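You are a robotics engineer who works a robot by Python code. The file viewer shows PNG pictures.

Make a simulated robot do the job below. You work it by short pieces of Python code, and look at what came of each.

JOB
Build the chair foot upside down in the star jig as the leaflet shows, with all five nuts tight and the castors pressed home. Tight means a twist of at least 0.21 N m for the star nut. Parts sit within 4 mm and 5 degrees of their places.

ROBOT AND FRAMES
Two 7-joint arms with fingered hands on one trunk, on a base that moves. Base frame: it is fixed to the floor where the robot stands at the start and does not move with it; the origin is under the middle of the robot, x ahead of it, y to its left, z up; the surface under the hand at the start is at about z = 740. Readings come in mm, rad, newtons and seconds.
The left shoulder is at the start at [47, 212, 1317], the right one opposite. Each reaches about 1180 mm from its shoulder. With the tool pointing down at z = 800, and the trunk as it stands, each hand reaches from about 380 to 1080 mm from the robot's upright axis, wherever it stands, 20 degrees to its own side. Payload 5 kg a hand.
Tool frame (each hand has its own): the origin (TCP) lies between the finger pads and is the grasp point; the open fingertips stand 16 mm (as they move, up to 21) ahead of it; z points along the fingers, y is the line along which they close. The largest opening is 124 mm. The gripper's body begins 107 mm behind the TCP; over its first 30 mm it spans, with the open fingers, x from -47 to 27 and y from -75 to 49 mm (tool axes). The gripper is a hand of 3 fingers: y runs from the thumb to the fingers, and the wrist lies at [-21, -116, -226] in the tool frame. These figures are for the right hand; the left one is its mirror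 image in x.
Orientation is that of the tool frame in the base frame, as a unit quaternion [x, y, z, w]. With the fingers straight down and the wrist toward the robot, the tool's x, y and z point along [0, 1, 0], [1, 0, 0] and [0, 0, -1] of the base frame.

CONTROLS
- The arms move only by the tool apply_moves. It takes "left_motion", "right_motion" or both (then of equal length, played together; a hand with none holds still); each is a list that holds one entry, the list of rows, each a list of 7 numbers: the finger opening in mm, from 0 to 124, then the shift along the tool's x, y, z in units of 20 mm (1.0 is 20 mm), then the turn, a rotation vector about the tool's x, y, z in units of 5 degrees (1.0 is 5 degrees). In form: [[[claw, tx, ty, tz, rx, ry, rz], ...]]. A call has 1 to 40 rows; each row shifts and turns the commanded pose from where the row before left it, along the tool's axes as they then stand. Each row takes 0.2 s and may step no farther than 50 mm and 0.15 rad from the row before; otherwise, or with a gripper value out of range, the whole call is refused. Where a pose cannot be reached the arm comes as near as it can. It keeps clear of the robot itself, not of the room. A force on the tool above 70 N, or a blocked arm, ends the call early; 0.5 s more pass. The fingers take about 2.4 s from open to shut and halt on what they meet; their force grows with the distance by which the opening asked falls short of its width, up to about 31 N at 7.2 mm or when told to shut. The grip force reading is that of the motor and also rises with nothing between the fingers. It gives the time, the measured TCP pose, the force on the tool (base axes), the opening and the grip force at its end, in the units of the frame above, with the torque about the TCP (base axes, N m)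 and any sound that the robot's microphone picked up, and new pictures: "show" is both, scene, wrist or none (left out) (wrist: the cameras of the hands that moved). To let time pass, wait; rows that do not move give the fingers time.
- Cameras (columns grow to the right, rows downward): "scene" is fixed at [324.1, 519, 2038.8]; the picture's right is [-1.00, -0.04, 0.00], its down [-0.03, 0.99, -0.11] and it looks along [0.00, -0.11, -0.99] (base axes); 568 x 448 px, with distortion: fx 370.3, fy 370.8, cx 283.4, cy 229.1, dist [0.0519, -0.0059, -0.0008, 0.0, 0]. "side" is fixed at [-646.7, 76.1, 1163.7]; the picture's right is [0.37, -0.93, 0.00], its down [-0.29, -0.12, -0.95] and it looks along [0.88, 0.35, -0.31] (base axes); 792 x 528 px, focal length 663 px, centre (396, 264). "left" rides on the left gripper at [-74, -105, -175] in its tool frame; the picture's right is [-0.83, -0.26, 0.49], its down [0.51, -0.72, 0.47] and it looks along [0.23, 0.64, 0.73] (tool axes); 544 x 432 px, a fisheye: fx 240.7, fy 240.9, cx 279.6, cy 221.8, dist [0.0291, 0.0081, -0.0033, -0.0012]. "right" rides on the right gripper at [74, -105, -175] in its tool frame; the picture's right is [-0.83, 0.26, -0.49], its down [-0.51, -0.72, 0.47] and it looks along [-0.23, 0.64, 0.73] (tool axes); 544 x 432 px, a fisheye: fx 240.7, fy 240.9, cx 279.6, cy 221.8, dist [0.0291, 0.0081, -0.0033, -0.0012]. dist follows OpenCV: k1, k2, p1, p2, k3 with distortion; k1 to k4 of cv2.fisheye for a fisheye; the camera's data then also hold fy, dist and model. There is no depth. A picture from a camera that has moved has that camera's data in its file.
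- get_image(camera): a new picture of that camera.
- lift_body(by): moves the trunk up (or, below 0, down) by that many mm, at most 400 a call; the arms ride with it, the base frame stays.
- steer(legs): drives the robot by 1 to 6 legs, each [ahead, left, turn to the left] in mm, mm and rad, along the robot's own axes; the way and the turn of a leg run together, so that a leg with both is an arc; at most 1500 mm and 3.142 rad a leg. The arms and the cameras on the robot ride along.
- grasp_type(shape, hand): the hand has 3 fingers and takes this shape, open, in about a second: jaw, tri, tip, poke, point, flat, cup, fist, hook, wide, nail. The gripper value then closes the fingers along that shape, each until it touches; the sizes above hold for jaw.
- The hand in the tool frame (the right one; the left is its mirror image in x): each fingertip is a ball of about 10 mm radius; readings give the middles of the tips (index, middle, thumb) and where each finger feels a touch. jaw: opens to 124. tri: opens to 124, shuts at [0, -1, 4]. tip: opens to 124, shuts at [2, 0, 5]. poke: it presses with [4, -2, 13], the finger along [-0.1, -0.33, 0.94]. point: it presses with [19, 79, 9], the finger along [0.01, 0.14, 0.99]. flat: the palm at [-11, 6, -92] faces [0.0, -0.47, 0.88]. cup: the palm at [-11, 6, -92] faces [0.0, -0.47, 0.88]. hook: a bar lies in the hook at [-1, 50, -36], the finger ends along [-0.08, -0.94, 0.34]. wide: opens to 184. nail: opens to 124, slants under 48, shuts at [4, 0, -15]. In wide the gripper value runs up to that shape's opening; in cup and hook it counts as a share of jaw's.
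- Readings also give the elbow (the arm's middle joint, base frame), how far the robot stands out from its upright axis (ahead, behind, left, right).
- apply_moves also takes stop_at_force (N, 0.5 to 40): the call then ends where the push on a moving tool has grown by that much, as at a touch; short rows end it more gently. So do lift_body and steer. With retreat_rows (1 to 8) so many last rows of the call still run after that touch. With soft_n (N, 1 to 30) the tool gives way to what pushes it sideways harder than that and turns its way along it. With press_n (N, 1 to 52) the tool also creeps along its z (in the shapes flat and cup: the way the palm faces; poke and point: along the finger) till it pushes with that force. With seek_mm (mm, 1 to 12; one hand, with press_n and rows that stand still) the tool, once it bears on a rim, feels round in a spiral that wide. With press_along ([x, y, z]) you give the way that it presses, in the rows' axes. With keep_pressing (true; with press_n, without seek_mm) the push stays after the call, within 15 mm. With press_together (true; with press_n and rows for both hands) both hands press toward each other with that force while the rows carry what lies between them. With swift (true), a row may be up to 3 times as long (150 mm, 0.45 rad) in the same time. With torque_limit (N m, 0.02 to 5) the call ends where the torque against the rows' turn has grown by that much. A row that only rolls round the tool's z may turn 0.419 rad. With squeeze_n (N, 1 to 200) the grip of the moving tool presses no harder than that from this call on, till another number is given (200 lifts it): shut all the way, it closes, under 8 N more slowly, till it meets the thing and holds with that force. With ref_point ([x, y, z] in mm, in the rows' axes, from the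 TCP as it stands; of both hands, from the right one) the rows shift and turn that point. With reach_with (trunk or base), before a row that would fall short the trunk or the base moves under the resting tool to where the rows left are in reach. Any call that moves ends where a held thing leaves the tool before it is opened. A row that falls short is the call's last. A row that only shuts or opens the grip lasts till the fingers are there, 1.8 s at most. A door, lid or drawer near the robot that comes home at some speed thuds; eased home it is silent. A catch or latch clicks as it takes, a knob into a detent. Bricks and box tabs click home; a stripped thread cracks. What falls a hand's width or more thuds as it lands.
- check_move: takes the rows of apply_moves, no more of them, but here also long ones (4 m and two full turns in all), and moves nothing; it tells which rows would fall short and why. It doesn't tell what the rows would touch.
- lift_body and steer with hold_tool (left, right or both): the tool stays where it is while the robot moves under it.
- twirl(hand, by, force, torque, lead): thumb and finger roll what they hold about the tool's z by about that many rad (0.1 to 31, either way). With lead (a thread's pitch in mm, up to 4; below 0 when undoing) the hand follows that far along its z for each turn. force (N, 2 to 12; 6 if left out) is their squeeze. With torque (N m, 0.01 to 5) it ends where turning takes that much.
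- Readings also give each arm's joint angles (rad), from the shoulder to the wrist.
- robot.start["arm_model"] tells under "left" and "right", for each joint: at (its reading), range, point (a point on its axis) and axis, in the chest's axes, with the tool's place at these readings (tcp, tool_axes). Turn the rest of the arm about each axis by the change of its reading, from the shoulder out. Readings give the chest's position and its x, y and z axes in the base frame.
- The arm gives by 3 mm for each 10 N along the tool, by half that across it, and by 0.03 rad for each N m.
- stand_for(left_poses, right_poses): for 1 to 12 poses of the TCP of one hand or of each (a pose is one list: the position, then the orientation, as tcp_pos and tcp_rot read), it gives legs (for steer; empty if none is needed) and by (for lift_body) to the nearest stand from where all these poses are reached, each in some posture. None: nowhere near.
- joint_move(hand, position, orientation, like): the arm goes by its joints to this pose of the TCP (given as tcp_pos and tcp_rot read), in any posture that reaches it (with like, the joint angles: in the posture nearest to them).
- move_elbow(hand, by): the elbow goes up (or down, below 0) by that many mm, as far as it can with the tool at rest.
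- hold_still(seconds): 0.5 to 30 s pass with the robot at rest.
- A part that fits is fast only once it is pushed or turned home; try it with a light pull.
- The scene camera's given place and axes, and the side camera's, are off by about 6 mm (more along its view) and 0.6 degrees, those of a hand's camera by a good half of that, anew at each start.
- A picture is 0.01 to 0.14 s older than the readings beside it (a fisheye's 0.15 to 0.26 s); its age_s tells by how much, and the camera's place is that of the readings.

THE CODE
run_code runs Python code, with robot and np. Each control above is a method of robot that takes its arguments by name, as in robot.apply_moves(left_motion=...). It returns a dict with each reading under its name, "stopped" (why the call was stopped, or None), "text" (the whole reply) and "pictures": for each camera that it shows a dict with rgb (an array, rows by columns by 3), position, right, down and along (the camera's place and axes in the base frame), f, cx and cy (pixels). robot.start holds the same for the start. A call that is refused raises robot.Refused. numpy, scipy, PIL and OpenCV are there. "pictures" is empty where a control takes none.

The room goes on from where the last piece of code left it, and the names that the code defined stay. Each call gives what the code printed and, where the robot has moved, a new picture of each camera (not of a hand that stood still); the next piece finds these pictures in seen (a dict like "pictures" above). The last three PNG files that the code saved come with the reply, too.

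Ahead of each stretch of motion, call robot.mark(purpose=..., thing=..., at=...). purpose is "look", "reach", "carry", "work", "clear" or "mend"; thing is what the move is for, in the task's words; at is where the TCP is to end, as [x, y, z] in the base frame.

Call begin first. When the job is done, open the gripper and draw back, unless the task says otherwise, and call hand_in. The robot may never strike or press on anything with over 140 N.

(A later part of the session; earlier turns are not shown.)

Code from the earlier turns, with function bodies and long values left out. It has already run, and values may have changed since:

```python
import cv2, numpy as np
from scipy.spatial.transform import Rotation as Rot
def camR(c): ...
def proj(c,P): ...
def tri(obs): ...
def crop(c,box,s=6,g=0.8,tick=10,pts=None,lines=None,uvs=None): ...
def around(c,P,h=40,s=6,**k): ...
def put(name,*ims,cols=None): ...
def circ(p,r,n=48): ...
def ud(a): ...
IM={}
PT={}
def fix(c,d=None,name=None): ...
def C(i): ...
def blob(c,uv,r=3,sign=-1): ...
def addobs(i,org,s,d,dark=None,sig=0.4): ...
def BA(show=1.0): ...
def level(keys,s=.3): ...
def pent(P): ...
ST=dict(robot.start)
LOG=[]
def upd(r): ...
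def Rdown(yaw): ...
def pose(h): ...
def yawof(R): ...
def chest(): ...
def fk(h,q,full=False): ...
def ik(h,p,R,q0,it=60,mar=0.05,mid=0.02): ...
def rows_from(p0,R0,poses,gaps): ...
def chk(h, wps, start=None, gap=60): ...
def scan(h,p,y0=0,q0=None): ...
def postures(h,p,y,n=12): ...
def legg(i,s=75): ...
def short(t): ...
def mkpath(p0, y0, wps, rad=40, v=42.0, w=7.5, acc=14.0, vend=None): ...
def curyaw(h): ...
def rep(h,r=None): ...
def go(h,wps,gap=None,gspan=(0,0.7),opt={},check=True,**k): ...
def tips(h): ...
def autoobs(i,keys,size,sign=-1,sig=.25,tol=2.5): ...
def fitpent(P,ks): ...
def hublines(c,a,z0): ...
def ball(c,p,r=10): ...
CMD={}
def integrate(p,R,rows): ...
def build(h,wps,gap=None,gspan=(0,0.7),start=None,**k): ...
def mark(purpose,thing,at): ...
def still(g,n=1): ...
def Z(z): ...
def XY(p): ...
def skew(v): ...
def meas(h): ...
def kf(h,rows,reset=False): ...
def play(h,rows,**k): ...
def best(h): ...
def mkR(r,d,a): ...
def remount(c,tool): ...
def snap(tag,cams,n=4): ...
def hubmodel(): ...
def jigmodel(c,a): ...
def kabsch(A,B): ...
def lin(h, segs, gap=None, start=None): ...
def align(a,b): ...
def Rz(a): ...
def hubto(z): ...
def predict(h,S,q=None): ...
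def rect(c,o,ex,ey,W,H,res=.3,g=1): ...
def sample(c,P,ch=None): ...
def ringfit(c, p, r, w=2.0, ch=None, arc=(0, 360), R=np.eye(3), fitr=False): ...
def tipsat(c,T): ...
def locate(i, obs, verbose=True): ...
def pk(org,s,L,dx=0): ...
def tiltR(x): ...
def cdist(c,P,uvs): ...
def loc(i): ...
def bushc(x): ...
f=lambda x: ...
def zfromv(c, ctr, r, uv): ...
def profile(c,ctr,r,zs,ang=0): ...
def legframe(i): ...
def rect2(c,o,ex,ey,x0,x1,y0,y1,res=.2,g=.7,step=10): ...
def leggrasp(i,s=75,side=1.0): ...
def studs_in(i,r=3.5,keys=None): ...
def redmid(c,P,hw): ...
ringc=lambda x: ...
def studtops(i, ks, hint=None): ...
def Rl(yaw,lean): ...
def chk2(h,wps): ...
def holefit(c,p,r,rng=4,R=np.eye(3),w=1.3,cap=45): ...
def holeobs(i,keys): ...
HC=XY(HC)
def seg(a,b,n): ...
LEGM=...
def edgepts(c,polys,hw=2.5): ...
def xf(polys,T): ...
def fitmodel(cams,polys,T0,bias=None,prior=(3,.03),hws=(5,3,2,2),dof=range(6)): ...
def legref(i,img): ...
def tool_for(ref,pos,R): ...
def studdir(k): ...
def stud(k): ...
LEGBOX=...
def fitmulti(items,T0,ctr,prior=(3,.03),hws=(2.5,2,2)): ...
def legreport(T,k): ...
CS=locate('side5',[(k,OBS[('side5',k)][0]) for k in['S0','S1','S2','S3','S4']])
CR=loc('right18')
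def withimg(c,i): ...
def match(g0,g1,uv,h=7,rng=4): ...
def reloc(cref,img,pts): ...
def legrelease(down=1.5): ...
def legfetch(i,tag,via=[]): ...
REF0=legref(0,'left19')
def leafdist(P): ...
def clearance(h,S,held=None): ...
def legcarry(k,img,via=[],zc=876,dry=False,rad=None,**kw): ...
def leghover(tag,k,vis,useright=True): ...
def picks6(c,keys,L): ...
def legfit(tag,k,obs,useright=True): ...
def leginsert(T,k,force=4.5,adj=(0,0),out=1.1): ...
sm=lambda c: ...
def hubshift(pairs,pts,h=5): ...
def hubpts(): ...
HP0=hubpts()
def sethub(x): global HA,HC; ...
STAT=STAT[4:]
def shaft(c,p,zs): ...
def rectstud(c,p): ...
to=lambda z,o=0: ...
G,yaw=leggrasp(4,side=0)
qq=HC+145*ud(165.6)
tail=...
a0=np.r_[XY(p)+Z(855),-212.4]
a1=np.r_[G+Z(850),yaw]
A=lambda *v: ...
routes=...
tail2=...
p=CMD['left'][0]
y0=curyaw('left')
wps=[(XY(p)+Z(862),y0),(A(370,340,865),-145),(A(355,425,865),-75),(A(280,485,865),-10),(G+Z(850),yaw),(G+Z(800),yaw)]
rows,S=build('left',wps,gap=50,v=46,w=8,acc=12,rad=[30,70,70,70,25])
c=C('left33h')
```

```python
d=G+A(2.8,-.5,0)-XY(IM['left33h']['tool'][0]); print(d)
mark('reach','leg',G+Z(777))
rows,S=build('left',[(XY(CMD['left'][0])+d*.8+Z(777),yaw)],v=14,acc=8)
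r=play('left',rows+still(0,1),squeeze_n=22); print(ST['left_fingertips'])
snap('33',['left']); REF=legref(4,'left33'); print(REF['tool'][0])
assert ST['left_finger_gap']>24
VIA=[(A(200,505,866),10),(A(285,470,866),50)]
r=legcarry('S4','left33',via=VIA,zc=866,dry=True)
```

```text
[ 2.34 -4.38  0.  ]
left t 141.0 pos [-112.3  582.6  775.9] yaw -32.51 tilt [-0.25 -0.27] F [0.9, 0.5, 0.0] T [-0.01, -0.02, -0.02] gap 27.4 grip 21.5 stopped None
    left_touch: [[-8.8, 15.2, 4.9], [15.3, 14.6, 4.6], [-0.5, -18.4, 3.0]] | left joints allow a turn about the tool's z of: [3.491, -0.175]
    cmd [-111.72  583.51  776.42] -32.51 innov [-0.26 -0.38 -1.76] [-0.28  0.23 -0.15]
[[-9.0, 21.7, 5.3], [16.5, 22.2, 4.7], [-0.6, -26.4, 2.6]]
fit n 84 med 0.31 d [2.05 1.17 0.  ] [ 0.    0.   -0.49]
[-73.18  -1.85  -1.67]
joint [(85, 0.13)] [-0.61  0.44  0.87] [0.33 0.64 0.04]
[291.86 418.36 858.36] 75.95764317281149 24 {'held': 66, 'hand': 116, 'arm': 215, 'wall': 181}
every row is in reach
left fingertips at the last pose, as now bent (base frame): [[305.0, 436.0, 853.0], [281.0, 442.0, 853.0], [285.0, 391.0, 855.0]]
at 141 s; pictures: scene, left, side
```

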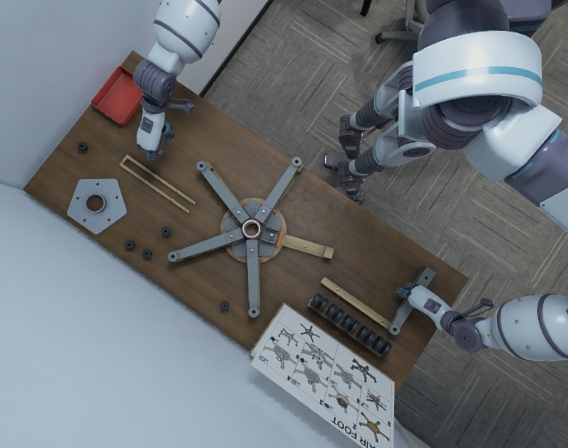

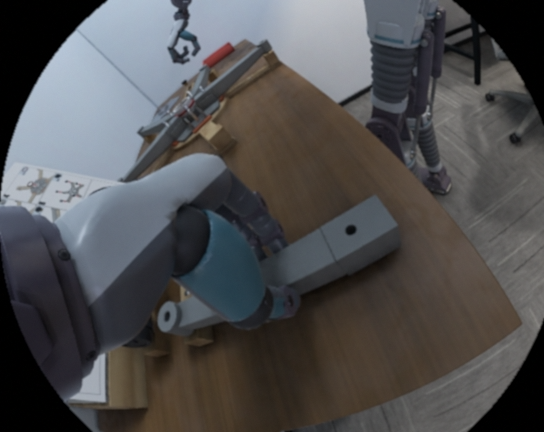

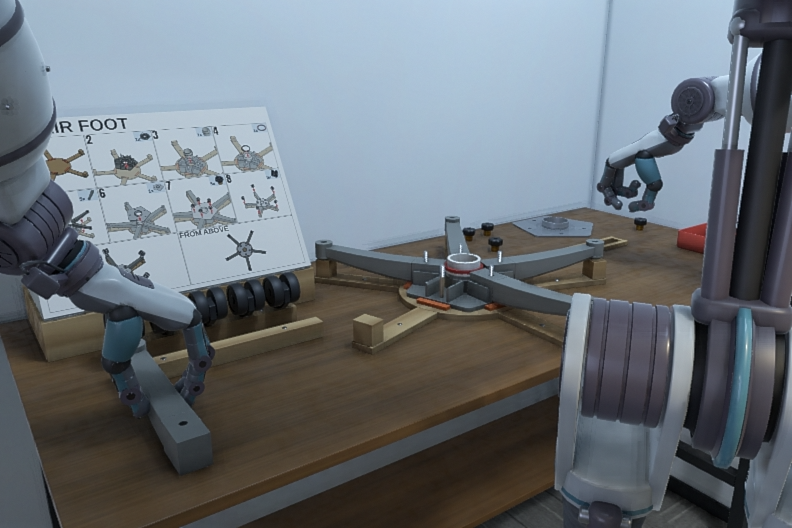

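```python
r=legcarry('S4','left33',via=VIA,zc=866,v=34,w=6)
print(ST['left_joint angles'])
snap('34',['left','side','right','scene']); c=C('left34'); K6=['S3','S2','S1','S0','J4','J3']
put('a.png',*[around(c,PT[k],14,14,tick=5,g=.9) for k in K6[:4]],cols=3)
x=hubshift([(withimg(CS,'side18'),withimg(CS,'side33h')),(CR,reloc(CR,'right33h',STAT))],HP0)
```

```text
joint [(85, 0.13)] [-0.61  0.44  0.87] [0.33 0.64 0.04]
[291.86 418.36 858.36] 75.95764317281149 27 {'held': 65, 'hand': 116, 'arm': 215, 'wall': 183}
left t 146.7 pos [291.4 417.  859.4] yaw 75.99 tilt [-0.01 -0.11] F [0.1, -0.1, -2.1] T [0.01, 0.02, 0.03] gap 26.6 grip 22.0 stopped None
    left_touch: [[-8.8, 15.6, 5.2], [15.3, 15.1, 4.6], [-1.3, -19.0, 2.9]] | left joints allow a turn about the tool's z of: [1.92, -0.349]
    cmd [291.69 418.15 858.76] 75.99 innov [-0.73 -1.14  1.66] [-0.16 -0.03  0.04]
[120.2, 672.3, 1305.7]
[1.312, 1.368, -2.089, 2.445, 0.443, -1.681, 2.69]
reloc right33h 11 [-0.06  0.59  0.35] [0.03 0.01 0.04] 0.08
hub shift [-0.53  0.93 -0.18] 26 0.08927704635527789
at 147 s; pictures: scene, left, side, a.png
```

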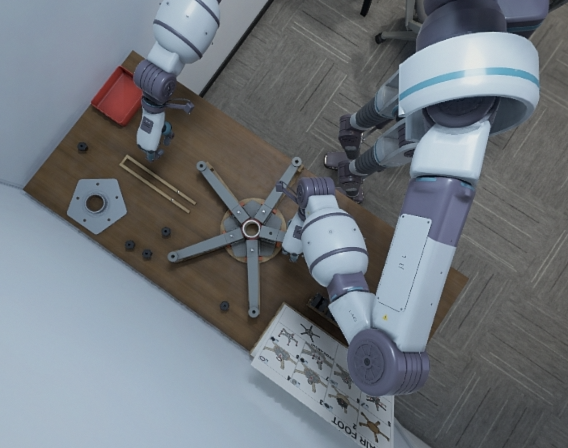

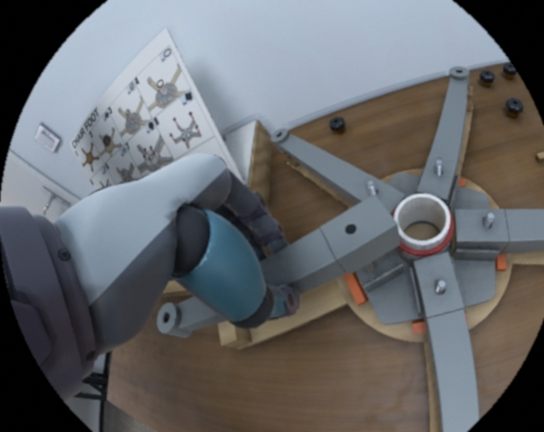

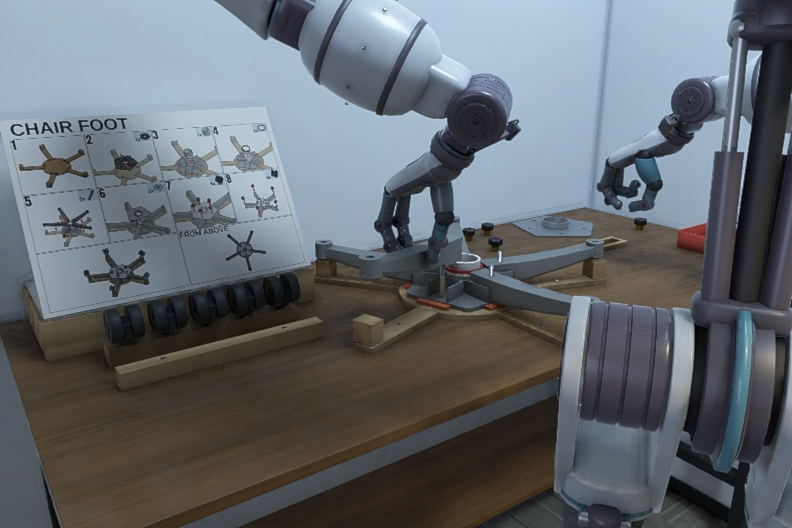

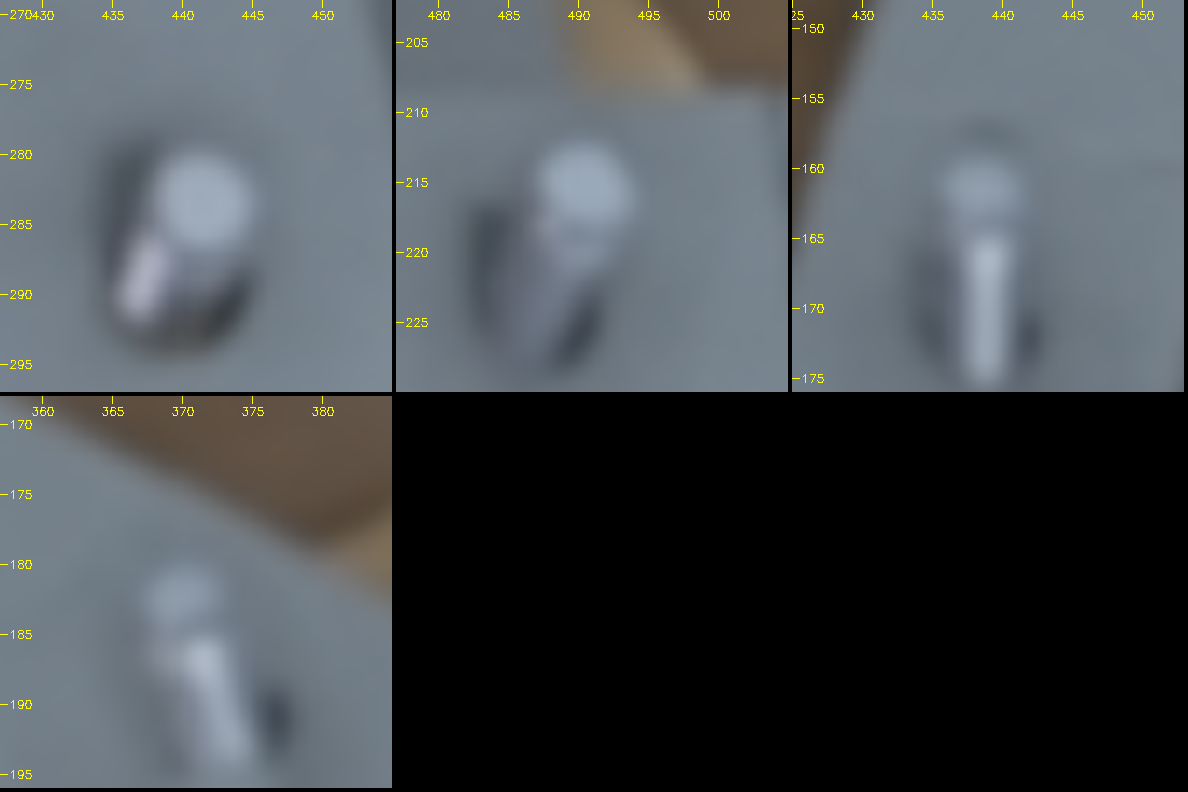

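```python
obs=picks6(c,K6,[(205,201),(584,186),(981,188),(181,595),None,None])
cl=locate('left34',obs); t,M=REF['cam']
TL=fitmulti([(cl,LEGM,REF0['bias'])],(cl['position']+camR(cl)@t,camR(cl)@M),Z(-20),hws=(4,2.5,2)); legreport(TL,'S4')
n,m=shaft(cl,PT['S4'],[762,765,768]); print(Rz(stud('S4')[1]).T@n)
cs=withimg(CS,'side34'); cr=reloc(CR,'right34',STAT); L=xf(LEGBOX,TL)+[[PT['S4'],PT['S4']-Z(50)],circ(TL[0]+TL[1]@[200.5,0,17.3],5.5)]
put('a.png',crop(cs,(350,225,490,300),8,lines=L,g=.7),rectstud(cl,PT['S4']))
put('b.png',crop(C('scene34'),(245,210,295,255),16,lines=L),crop(cr,(0,40,90,140),7,lines=L))
# the same measures for the earlier legs
for tag,k,vis in(('20','S1',['S0','S4','S3','S2']),('23','S0',['S1','S4','S3','S2'])):
    sethub([0,0,0]); c_=locate('left'+tag,studtops('left'+tag,vis)); shaft(c_,PT[k],[762,765,768])
sethub(x*0+[-.65,.85,-.18])
```

```text
left34 shift [0.45 0.13 0.3 ] [0.06 0.07 0.11] res 0.6
joint [(83, 0.14)] [ 0.23  0.54 -0.03] [-0.56  0.77  0.91]
hole bottom - stud top [ 0.91 -0.13  6.5 ] along/across [-0.92 -0.1   6.5 ] rot err [ 0.81 -0.8   0.79]
shaft edges -4.0 4.5 mid 0.25 n [-0.97  0.24  0.  ]
[1.   0.01 0.  ]
reloc right34 11 [0.38 0.18 0.19] [-0.1   0.09 -0.05] 0.04
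S0 [-0.61  0.55] 30; S4 [-1.27  0.4 ] 28; S3 [-0.73  0.1 ] 25; S2 [-0.62  0.18] 29; 
left20 shift [-0.11 -0.13  0.87] [ 0.   -0.05 -0.  ] res 0.35
shaft edges -3.0 4.25 mid 0.625 n [0.93 0.37 0.  ]
S1 [ 0.47 -0.65] 12; S4 [-0.85 -0.9 ] 29; S3 [-0.6  -1.48] 30; S2 [ 0.37 -1.38] 20; 
left23 shift [0.05 0.09 1.48] [-0.02 -0.04  0.03] res 0.25
shaft edges -4.0 4.75 mid 0.375 n [-0.05  1.    0.  ]
at 147 s; pictures: a.png, b.png
```

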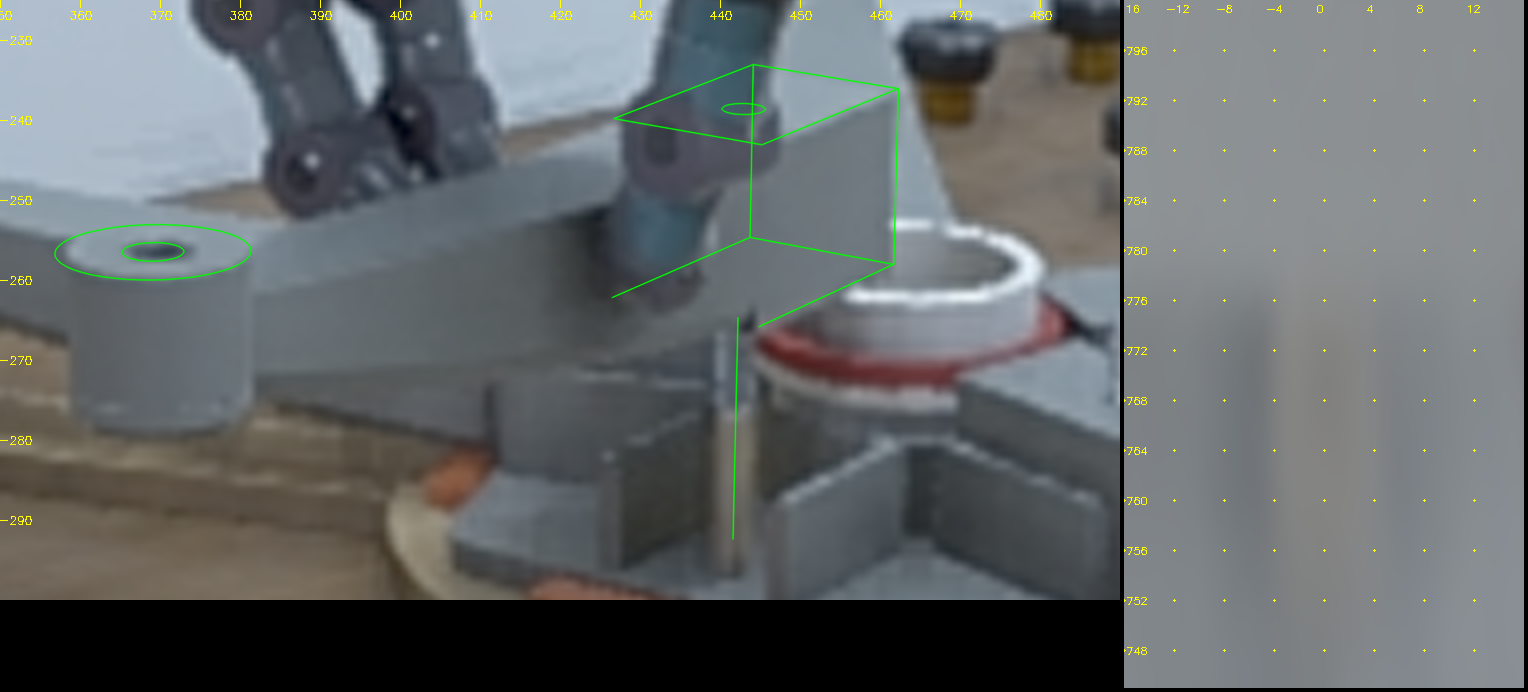

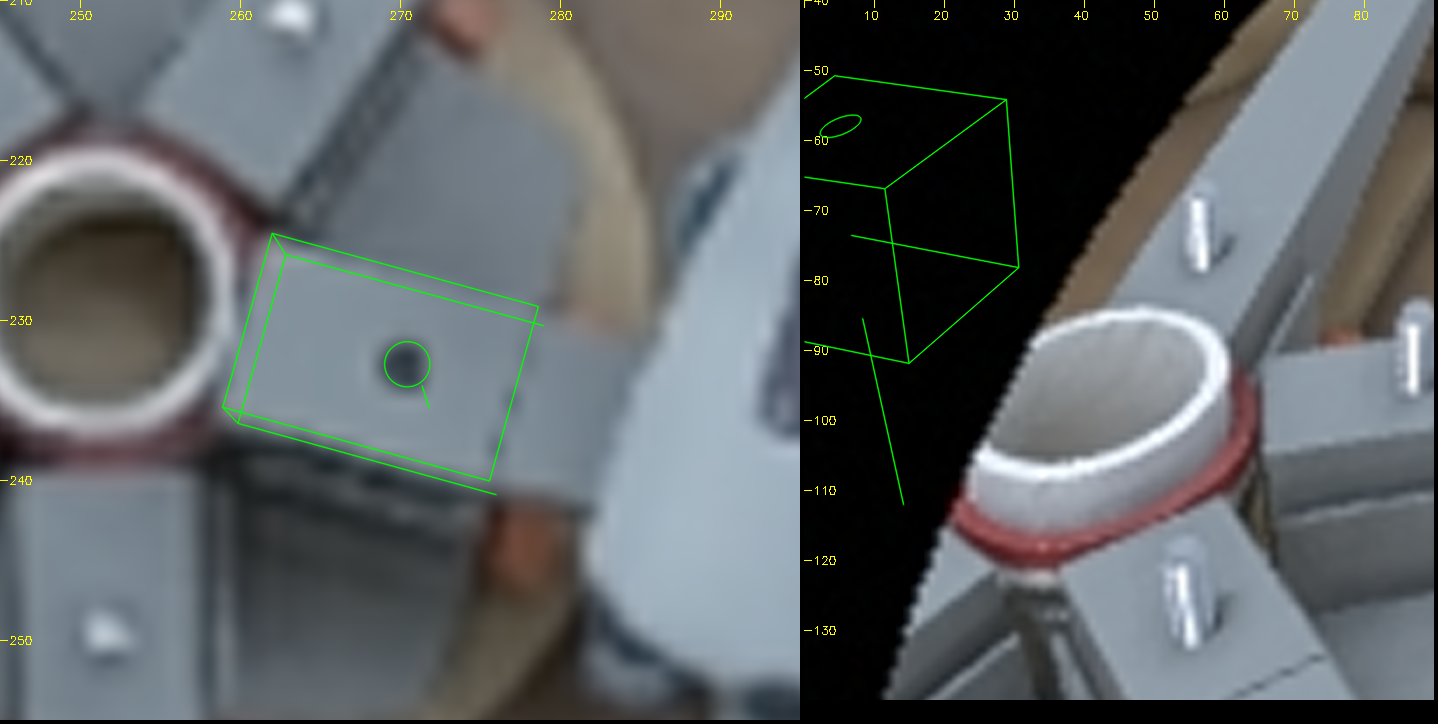

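```python
import inspect
legreport(TL,'S4')
d=leginsert(TL,'S4',adj=(0.35,0.1))
```

```text
hole bottom - stud top [ 0.83 -0.24  6.5 ] along/across [-0.86  0.02  6.5 ] rot err [ 0.81 -0.8   0.79]
left t 150.7 pos [289.1 417.2 796.4] yaw 74.83 tilt [0.84 0.23] F [0.8, 0.3, -2.8] T [0.0, -0.03, -0.02] gap 26.9 grip 21.6 stopped stopped in row 16 (left hand): the force on the tool changed by as much as was asked; the commanded pose now lies on the row's line, as far along as the tool got
    left_touch: [[-9.0, 15.2, 5.2], [14.8, 15.6, 4.4], [-1.3, -19.2, 3.0]] | left joints allow a turn about the tool's z of: [1.92, -0.349] | stopped in row 16 (left hand): the force on the tool changed by as much as was asked; the commanded pose now lies on the row's line, as far along as the tool got
    cmd [288.62 417.38 797.11] 74.83 innov [-0.9  -1.77  3.16] [-0.29  0.22 -0.27]
leg bottom under stud top -54.979875045137646 [139.7, 661.5, 1272.2]
at 151 s; pictures: scene, left, side
```

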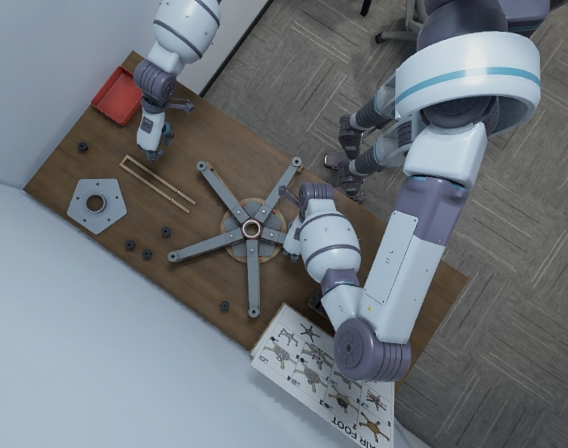

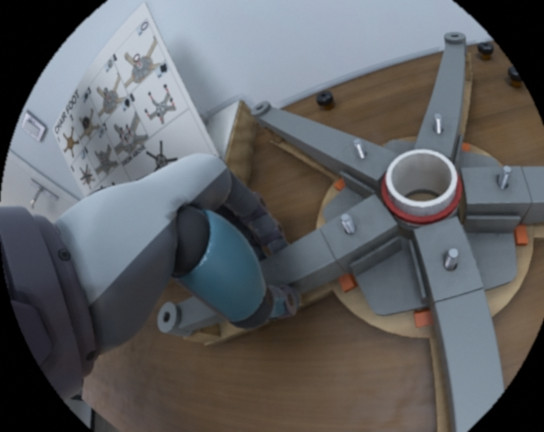

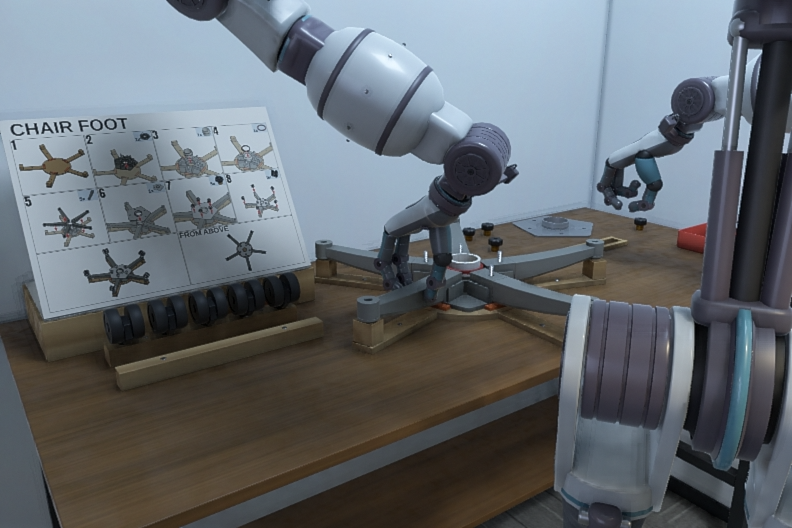

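```python
legrelease(1.5)
snap('L5',['scene','side','left'])
print(ST['left_joint angles'], ST['right_joint angles'], ST['chest position'])
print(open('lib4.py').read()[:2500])
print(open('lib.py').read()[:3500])
```

```text
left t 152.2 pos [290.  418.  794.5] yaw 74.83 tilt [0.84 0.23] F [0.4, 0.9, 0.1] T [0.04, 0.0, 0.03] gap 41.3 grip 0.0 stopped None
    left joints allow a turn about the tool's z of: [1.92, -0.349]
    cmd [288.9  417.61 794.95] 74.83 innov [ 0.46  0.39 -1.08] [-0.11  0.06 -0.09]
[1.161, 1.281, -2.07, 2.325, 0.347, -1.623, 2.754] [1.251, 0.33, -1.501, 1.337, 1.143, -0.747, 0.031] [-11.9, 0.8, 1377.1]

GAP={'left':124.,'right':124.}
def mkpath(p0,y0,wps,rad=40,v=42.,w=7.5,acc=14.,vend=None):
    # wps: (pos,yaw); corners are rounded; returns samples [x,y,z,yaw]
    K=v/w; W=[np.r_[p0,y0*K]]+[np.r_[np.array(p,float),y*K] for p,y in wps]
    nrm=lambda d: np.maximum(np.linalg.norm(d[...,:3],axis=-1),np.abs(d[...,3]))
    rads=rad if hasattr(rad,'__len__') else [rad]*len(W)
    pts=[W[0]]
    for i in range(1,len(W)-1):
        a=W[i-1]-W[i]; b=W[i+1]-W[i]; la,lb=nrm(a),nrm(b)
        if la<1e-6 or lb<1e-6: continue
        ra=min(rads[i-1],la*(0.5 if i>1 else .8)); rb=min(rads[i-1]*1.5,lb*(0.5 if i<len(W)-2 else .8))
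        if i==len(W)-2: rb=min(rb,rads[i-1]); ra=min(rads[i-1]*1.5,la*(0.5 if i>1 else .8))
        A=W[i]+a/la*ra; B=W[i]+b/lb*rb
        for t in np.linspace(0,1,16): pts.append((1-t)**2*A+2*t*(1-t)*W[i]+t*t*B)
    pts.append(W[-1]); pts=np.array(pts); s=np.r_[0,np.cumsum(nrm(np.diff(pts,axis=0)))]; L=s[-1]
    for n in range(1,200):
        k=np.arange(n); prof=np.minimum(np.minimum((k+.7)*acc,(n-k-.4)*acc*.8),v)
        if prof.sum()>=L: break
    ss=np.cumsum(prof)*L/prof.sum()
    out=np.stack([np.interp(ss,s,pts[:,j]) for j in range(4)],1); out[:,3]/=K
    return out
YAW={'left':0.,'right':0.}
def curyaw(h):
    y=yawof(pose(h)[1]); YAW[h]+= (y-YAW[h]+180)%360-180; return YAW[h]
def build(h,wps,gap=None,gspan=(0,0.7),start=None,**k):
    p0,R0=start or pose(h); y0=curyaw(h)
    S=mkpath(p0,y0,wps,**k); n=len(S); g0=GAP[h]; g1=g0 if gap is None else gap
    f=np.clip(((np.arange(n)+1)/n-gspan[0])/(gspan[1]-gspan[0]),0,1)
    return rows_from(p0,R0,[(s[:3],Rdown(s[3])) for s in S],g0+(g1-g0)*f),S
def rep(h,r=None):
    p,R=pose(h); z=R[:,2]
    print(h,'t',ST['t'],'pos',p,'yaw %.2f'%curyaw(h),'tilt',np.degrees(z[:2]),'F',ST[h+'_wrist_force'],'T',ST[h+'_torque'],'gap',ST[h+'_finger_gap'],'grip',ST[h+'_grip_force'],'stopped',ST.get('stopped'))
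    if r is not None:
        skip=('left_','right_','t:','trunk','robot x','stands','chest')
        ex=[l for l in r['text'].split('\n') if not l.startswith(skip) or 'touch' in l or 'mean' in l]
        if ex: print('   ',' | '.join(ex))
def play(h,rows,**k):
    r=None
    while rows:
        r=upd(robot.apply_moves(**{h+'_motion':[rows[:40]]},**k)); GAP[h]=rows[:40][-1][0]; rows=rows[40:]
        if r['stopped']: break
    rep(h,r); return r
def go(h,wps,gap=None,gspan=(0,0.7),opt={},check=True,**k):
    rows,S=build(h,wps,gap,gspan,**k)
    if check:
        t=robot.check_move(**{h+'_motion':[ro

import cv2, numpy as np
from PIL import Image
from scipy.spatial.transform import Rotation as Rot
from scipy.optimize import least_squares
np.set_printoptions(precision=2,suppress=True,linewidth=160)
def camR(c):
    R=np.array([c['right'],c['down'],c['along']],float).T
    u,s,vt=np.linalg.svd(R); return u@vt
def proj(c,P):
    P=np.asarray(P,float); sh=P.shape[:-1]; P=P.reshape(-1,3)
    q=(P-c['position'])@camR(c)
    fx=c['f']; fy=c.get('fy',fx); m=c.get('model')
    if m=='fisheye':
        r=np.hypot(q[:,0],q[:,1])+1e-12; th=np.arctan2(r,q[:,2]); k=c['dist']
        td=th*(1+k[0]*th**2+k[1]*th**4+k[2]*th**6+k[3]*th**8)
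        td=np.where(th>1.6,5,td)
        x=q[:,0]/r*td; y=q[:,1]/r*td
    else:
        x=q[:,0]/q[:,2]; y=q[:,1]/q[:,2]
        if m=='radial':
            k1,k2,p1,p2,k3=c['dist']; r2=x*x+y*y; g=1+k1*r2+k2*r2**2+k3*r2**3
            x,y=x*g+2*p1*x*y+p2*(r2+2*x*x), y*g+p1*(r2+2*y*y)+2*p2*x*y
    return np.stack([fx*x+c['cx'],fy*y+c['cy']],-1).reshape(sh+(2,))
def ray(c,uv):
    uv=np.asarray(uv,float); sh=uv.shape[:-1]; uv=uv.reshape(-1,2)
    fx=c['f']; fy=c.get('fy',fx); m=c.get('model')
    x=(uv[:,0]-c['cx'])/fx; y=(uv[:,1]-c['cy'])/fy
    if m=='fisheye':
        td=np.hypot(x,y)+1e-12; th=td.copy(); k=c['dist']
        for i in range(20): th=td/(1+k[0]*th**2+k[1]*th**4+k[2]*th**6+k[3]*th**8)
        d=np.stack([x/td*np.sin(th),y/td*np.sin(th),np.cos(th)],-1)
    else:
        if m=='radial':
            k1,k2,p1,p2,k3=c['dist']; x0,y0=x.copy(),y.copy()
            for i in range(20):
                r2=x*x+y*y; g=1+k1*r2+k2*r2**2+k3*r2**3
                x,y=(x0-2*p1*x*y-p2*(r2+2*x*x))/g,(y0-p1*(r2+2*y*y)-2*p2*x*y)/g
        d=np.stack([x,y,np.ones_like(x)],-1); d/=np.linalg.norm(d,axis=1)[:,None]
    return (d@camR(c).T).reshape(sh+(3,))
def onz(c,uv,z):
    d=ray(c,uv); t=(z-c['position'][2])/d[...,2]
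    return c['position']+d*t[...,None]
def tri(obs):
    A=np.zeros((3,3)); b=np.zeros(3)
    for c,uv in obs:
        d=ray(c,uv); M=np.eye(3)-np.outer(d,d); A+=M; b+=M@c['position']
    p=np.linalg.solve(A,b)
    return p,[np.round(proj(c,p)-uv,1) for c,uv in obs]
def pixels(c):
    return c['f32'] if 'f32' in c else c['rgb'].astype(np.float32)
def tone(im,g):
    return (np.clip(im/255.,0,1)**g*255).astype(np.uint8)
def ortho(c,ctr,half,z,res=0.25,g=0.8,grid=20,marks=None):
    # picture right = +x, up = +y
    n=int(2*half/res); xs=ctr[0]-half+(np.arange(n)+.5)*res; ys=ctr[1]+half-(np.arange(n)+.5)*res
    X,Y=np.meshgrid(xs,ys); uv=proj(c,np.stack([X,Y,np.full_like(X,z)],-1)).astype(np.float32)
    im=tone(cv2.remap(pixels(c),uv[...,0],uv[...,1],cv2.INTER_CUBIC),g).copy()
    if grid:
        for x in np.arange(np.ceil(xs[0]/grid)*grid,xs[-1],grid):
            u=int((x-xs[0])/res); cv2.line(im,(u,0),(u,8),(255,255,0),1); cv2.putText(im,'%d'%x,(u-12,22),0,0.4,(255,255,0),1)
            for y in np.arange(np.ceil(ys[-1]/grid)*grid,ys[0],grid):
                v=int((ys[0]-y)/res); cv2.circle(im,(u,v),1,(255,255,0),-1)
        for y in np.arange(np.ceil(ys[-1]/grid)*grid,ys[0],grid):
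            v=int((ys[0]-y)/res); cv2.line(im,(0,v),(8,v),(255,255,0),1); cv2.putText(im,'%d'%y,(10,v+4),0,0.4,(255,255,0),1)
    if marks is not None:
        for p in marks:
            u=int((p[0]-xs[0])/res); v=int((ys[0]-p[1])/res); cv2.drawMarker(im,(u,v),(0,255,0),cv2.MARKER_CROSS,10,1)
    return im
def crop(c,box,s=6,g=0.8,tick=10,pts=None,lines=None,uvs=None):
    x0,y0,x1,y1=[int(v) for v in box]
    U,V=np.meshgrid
at 152 s; pictures: scene, left, side
```

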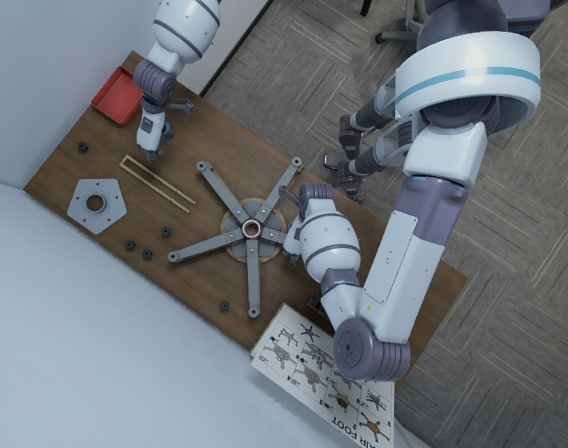

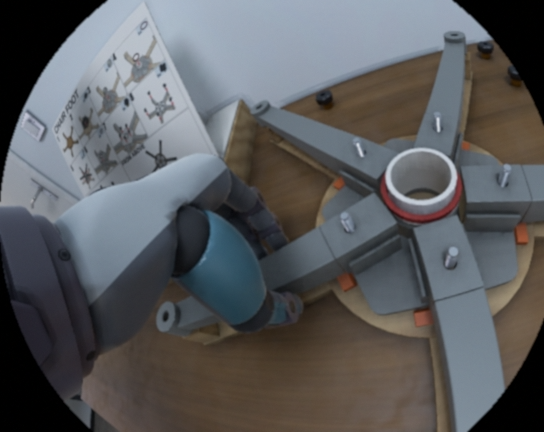

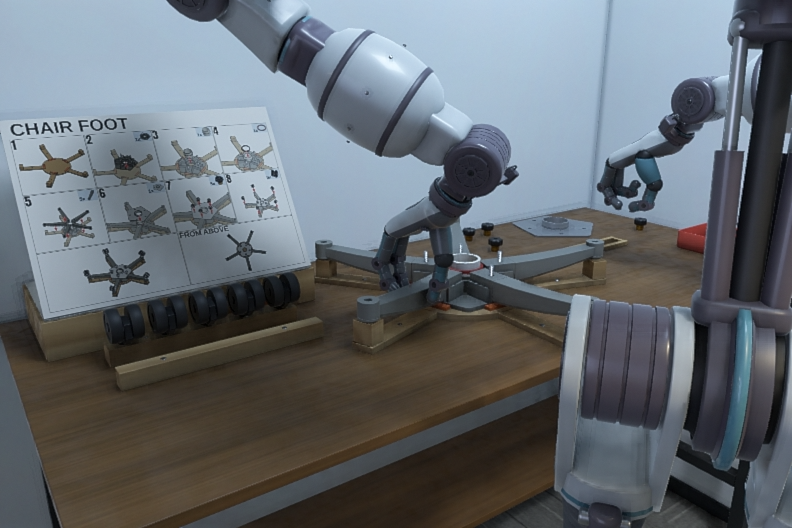

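```python
print(LOG[-1]['text'])
def P7(p,yaw,lean=0): 
    R=Rdown(yaw) if lean==0 else Rl(yaw,lean)
    return [float(v) for v in p]+[float(v) for v in Rot.from_matrix(R).as_quat()]
pl=(975,303,757)
for h in ['left','right']:
    for nm,ps in dict(plate=[P7(pl,20)],platehub=[P7(pl,20),P7((430,381,812),20)],N4=[P7((1033,108,762),5 if h=='left' else 20)],N3=[P7((845,442,762),30)],N0=[P7((513,637,762),55)]).items():
        try:
            r=robot.stand_for(**{h+'_poses':ps}); print(h,nm,r['text'] if isinstance(r,dict) else r)
        except Exception as e: print(h,nm,e)
print({k:PT[k] for k in PT if k[0] in 'PN'})
```

```text
t: 152.2
left_tcp_pos: [290.0, 418.0, 794.5]
left_tcp_rot: [0.132, 0.991, 0.003, 0.007]
left_wrist_force: [0.4, 0.9, 0.1]
left_torque: [0.04, 0.0, 0.03]
left_finger_gap: 41.3
left_grip_force: 0.0
left_shape: jaw
left_fingertips: [[-8.4, 29.8, 5.0], [15.7, 30.4, 4.6], [0.2, -32.1, 3.6]]
left_joint angles: [1.161, 1.281, -2.07, 2.325, 0.347, -1.623, 2.754]
left_elbow: [140.1, 661.0, 1272.4]
right_tcp_pos: [720.8, 129.8, 851.5]
right_tcp_rot: [0.278, 0.96, 0.001, 0.0]
right_wrist_force: [-1.4, -1.1, -0.2]
right_torque: [0.02, 0.03, -0.01]
right_finger_gap: 13.3
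right_grip_force: 0.1
right_shape: nail
right_fingertips: [[5.2, 16.9, -14.3], [-12.3, -5.3, -55.8], [2.7, -17.1, -16.0]]
right_joint angles: [1.251, 0.33, -1.501, 1.337, 1.143, -0.747, 0.031]
right_elbow: [425.4, -328.9, 1169.0]
left joints allow a turn about the tool's z of: [1.92, -0.349]
trunk travel left (down, up): [-558.0, 6.0]
robot x, y, heading: [3.0, 2.5, -0.003]
stands out: [774.0, 260.0, 747.0, 415.0]
chest position: [-11.9, 0.8, 1377.1]
chest axes: [[0.9897, 0.0, -0.1434], [0.0, 1.0, 0.0], [0.1434, 0.0, 0.9897]]
left plate legs: [[75.0, 0.0, 0.0]]
by: -200.0
left platehub legs: [[225.0, 0.0, 0.0]]
by: 0.0
left N4 legs: [[150.0, 0.0, 0.0]]
by: -200.0
left N3 legs: []
by: -200.0
left N0 legs: []
by: 0.0
right plate legs: [[150.0, 75.0, 0.0]]
by: -300.0
right platehub legs: [[75.0, 75.0, 0.0], [0.0, 0.0, 0.262]]
by: -300.0
right N4 legs: [[150.0, 75.0, 0.0]]
by: -200.0
right N3 legs: [[150.0, 75.0, 0.0]]
by: -200.0
right N0 legs: [[0.0, 150.0, 0.0]]
by: -200.0
{'N0': array([512.47, 637.73, 765.57]), 'N1': array([726.47, 394.68, 765.7 ]), 'N2': array([785.41, 472.29, 765.57]), 'N3': array([845.46, 443.69, 765.57]), 'N4': array([1032.94,  108.07,  765.66]), 'Pa': array([979.86, 234.74, 741.34]), 'Pb': array([910.62, 279.19, 741.38]), 'Pc': array([931.48, 359.09, 741.35]), 'Pd': array([1013.56,  363.7 ,  741.38]), 'Pe': array([1043.45,  286.67,  741.35])}
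at 152 s; pictures: scene, side
```

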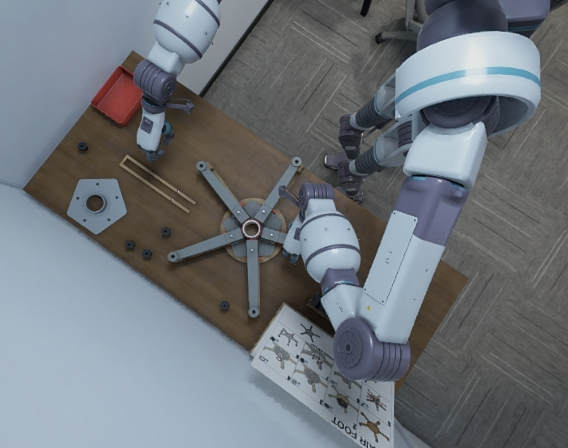

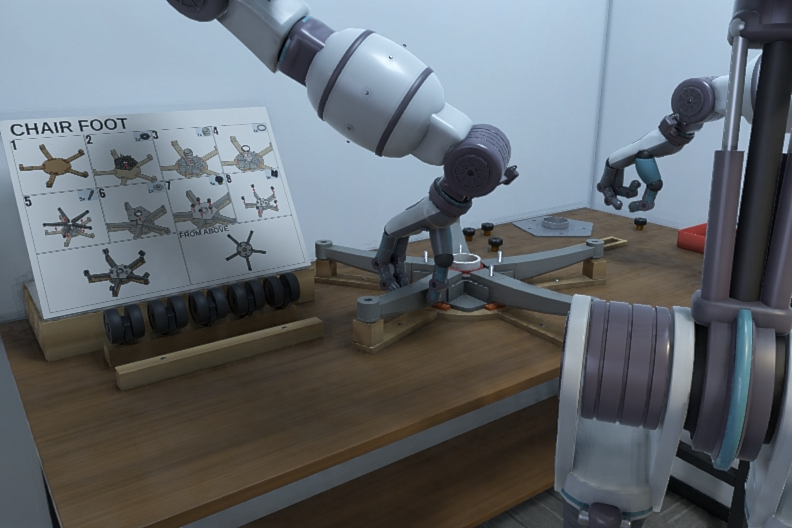

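```python
c=C('sceneL5')
put('a.png',crop(c,(250,0,568,260),4,g=.55,tick=20,lines=[circ((0,0,0),100),circ((0,0,0),200),[ud(57)*268+ud(147)*v+Z(740) for v in np.linspace(-900,600,20)],[ud(57)*268+ud(147)*v+Z(0) for v in np.linspace(-900,600,20)]]))
put('b.png',crop(C('sideL5'),(0,0,792,528),1.8,g=.55,tick=50))
print([ (l.get('t'),l.get('chest position'),l.get('trunk travel left (down, up)'),l.get('stands out')) for l in LOG[::8]])
print(robot.start['chest position'],robot.start['chest axes'],robot.start['stands out'],robot.start['trunk travel left (down, up)'])
```

```text
[(2.1, [28.2, 0.3, 1324.8], [-504.0, 60.0], [829.0, 418.0, 809.0, 442.0]), (23.7, [-12.1, 1.0, 1378.2], [-559.0, 4.0], [564.0, 281.0, 558.0, 480.0]), (42.1, [-12.9, -0.3, 1377.4], [-560.0, 4.0], [547.0, 453.0, 599.0, 479.0]), (57.7, [-13.2, -0.4, 1379.2], [-560.0, 4.0], [499.0, 454.0, 599.0, 282.0]), (84.0, [-13.0, 0.0, 1378.5], [-560.0, 4.0], [774.0, 260.0, 595.0, 414.0]), (107.5, [-13.1, 0.3, 1379.0], [-559.0, 4.0], [774.0, 260.0, 620.0, 414.0]), (141.0, [-12.0, 1.3, 1376.8], [-559.0, 4.0], [774.0, 453.0, 728.0, 414.0])]
[28.3, 0.3, 1324.8] [[0.9457, 0.0, -0.325], [0.0, 1.0, 0.0], [0.325, 0.0, 0.9457]] [863.0, 418.0, 809.0, 350.0] [-504.0, 60.0]
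at 152 s; pictures: a.png, b.png
```

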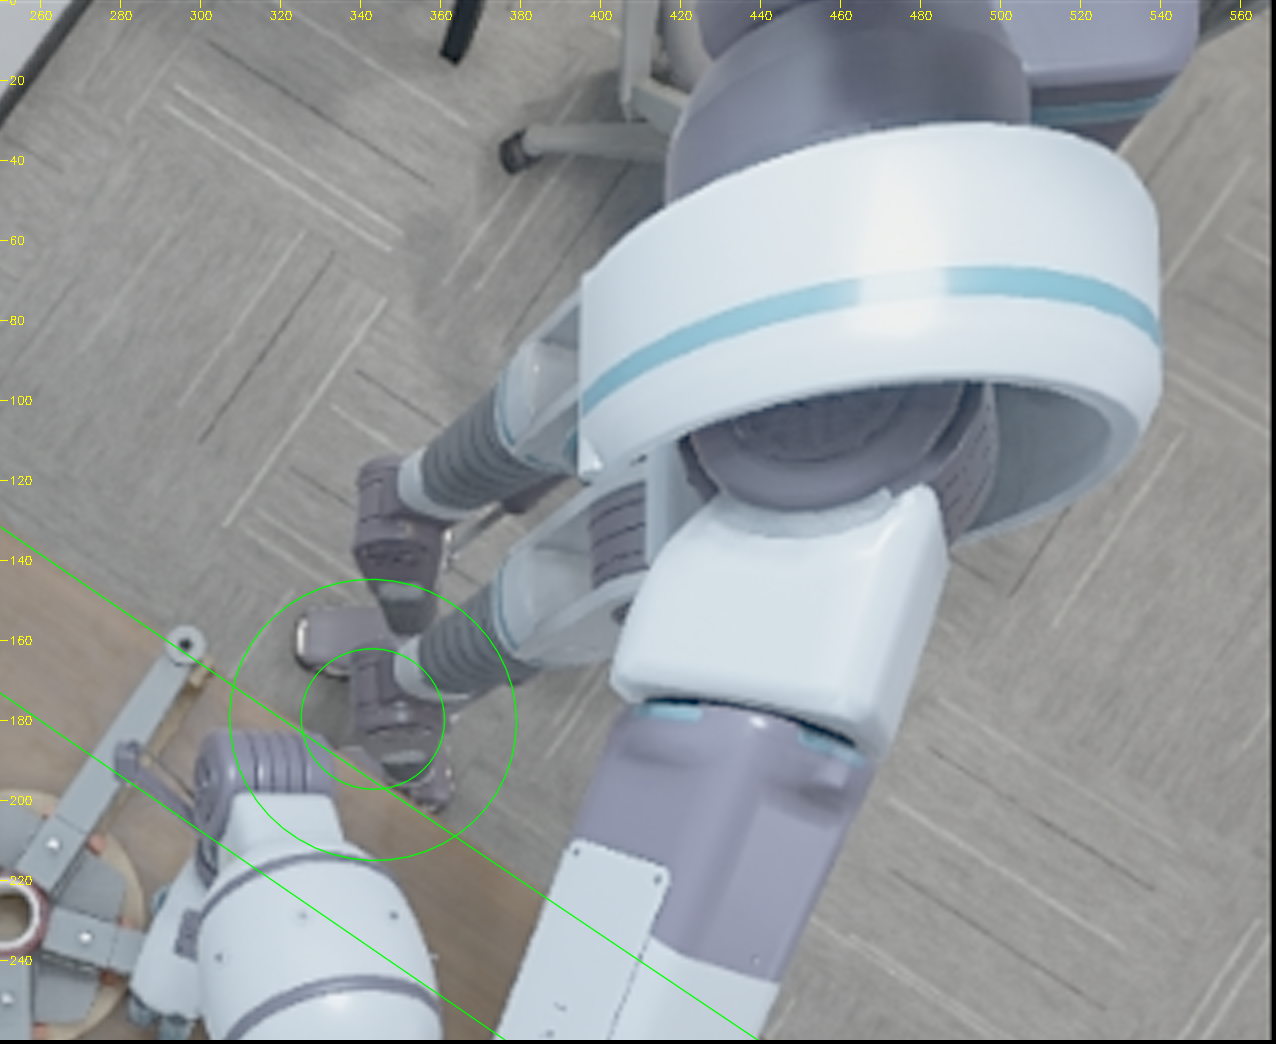

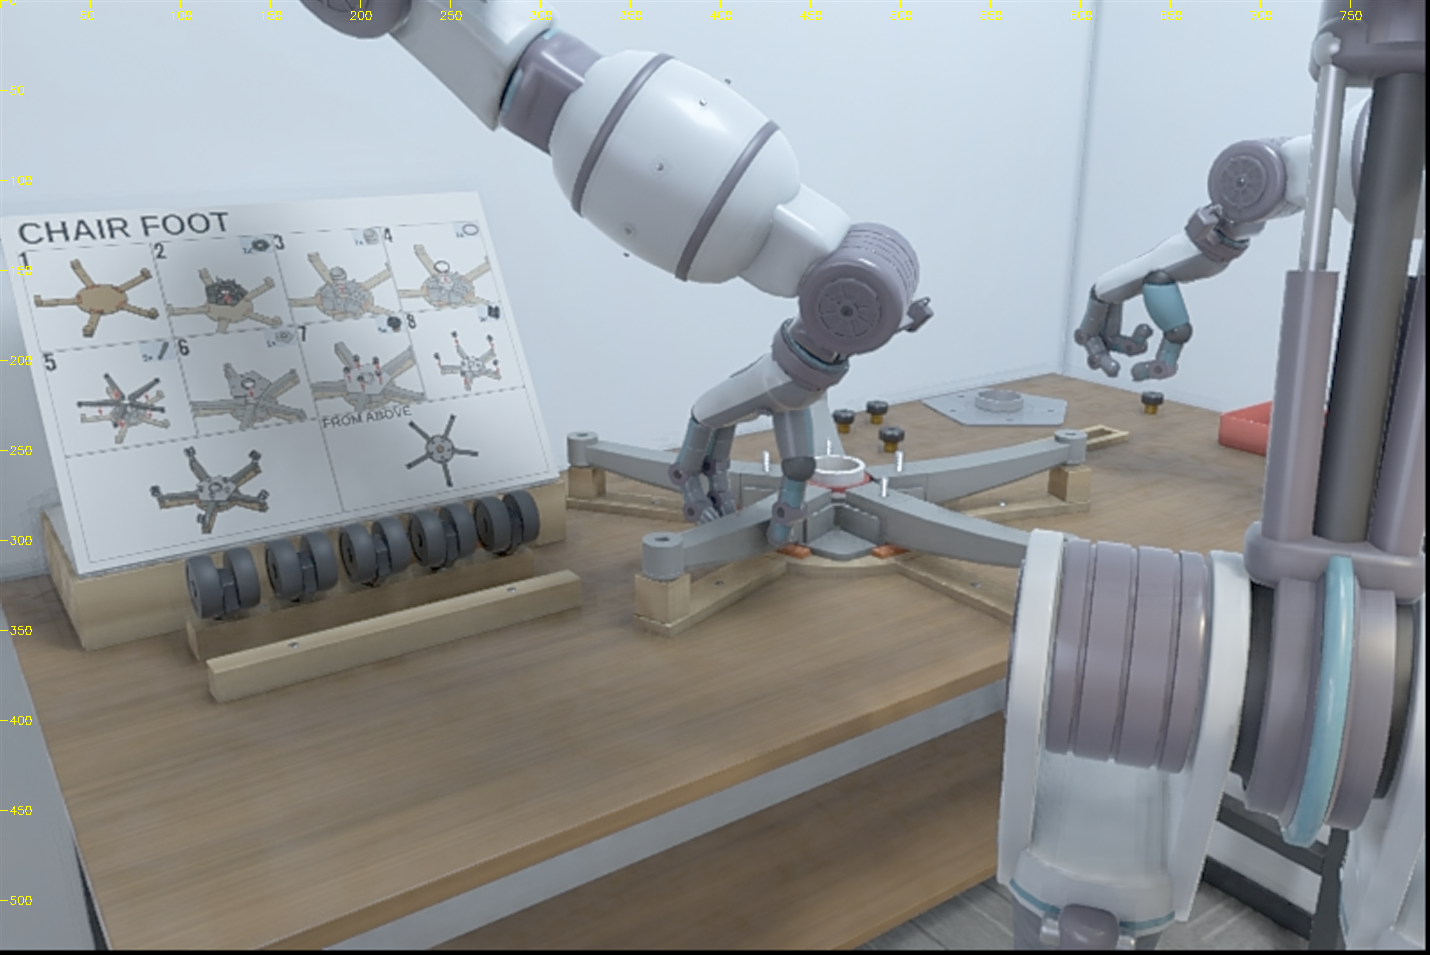

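```python
p=CMD['left'][0]
mark('clear','leg',XY(p)+Z(885))
go('left',[(XY(p)+Z(885),75)],v=30)
B=ud(57)*10+ud(147)*(-100); x0,y0,h0=ST['robot x, y, heading']; th=np.radians(57)-h0
D=Rz(-np.degrees(h0+th/2))@(B-np.array([x0,y0,0]))*(th/2)/np.sin(th/2)
print(B,D,th)
snap('pre',['scene','side','right','left'])
```

```text
left t 153.8 pos [289.1 417.1 881.5] yaw 75.18 tilt [0.37 0.18] F [-0.1, 0.3, 0.5] T [0.0, -0.03, -0.02] gap 40.5 grip 0.0 stopped None
    left joints allow a turn about the tool's z of: [0.175, -0.349]
    cmd [288.85 417.52 883.76] 75.18 innov [ 0.07 -0.07 -3.16] [ 0.22 -0.3   0.11]
[ 89.31 -46.08   0.  ] [ 55.06 -87.38   0.  ] 0.9978376736367679
at 154 s; pictures: scene, left, side
```

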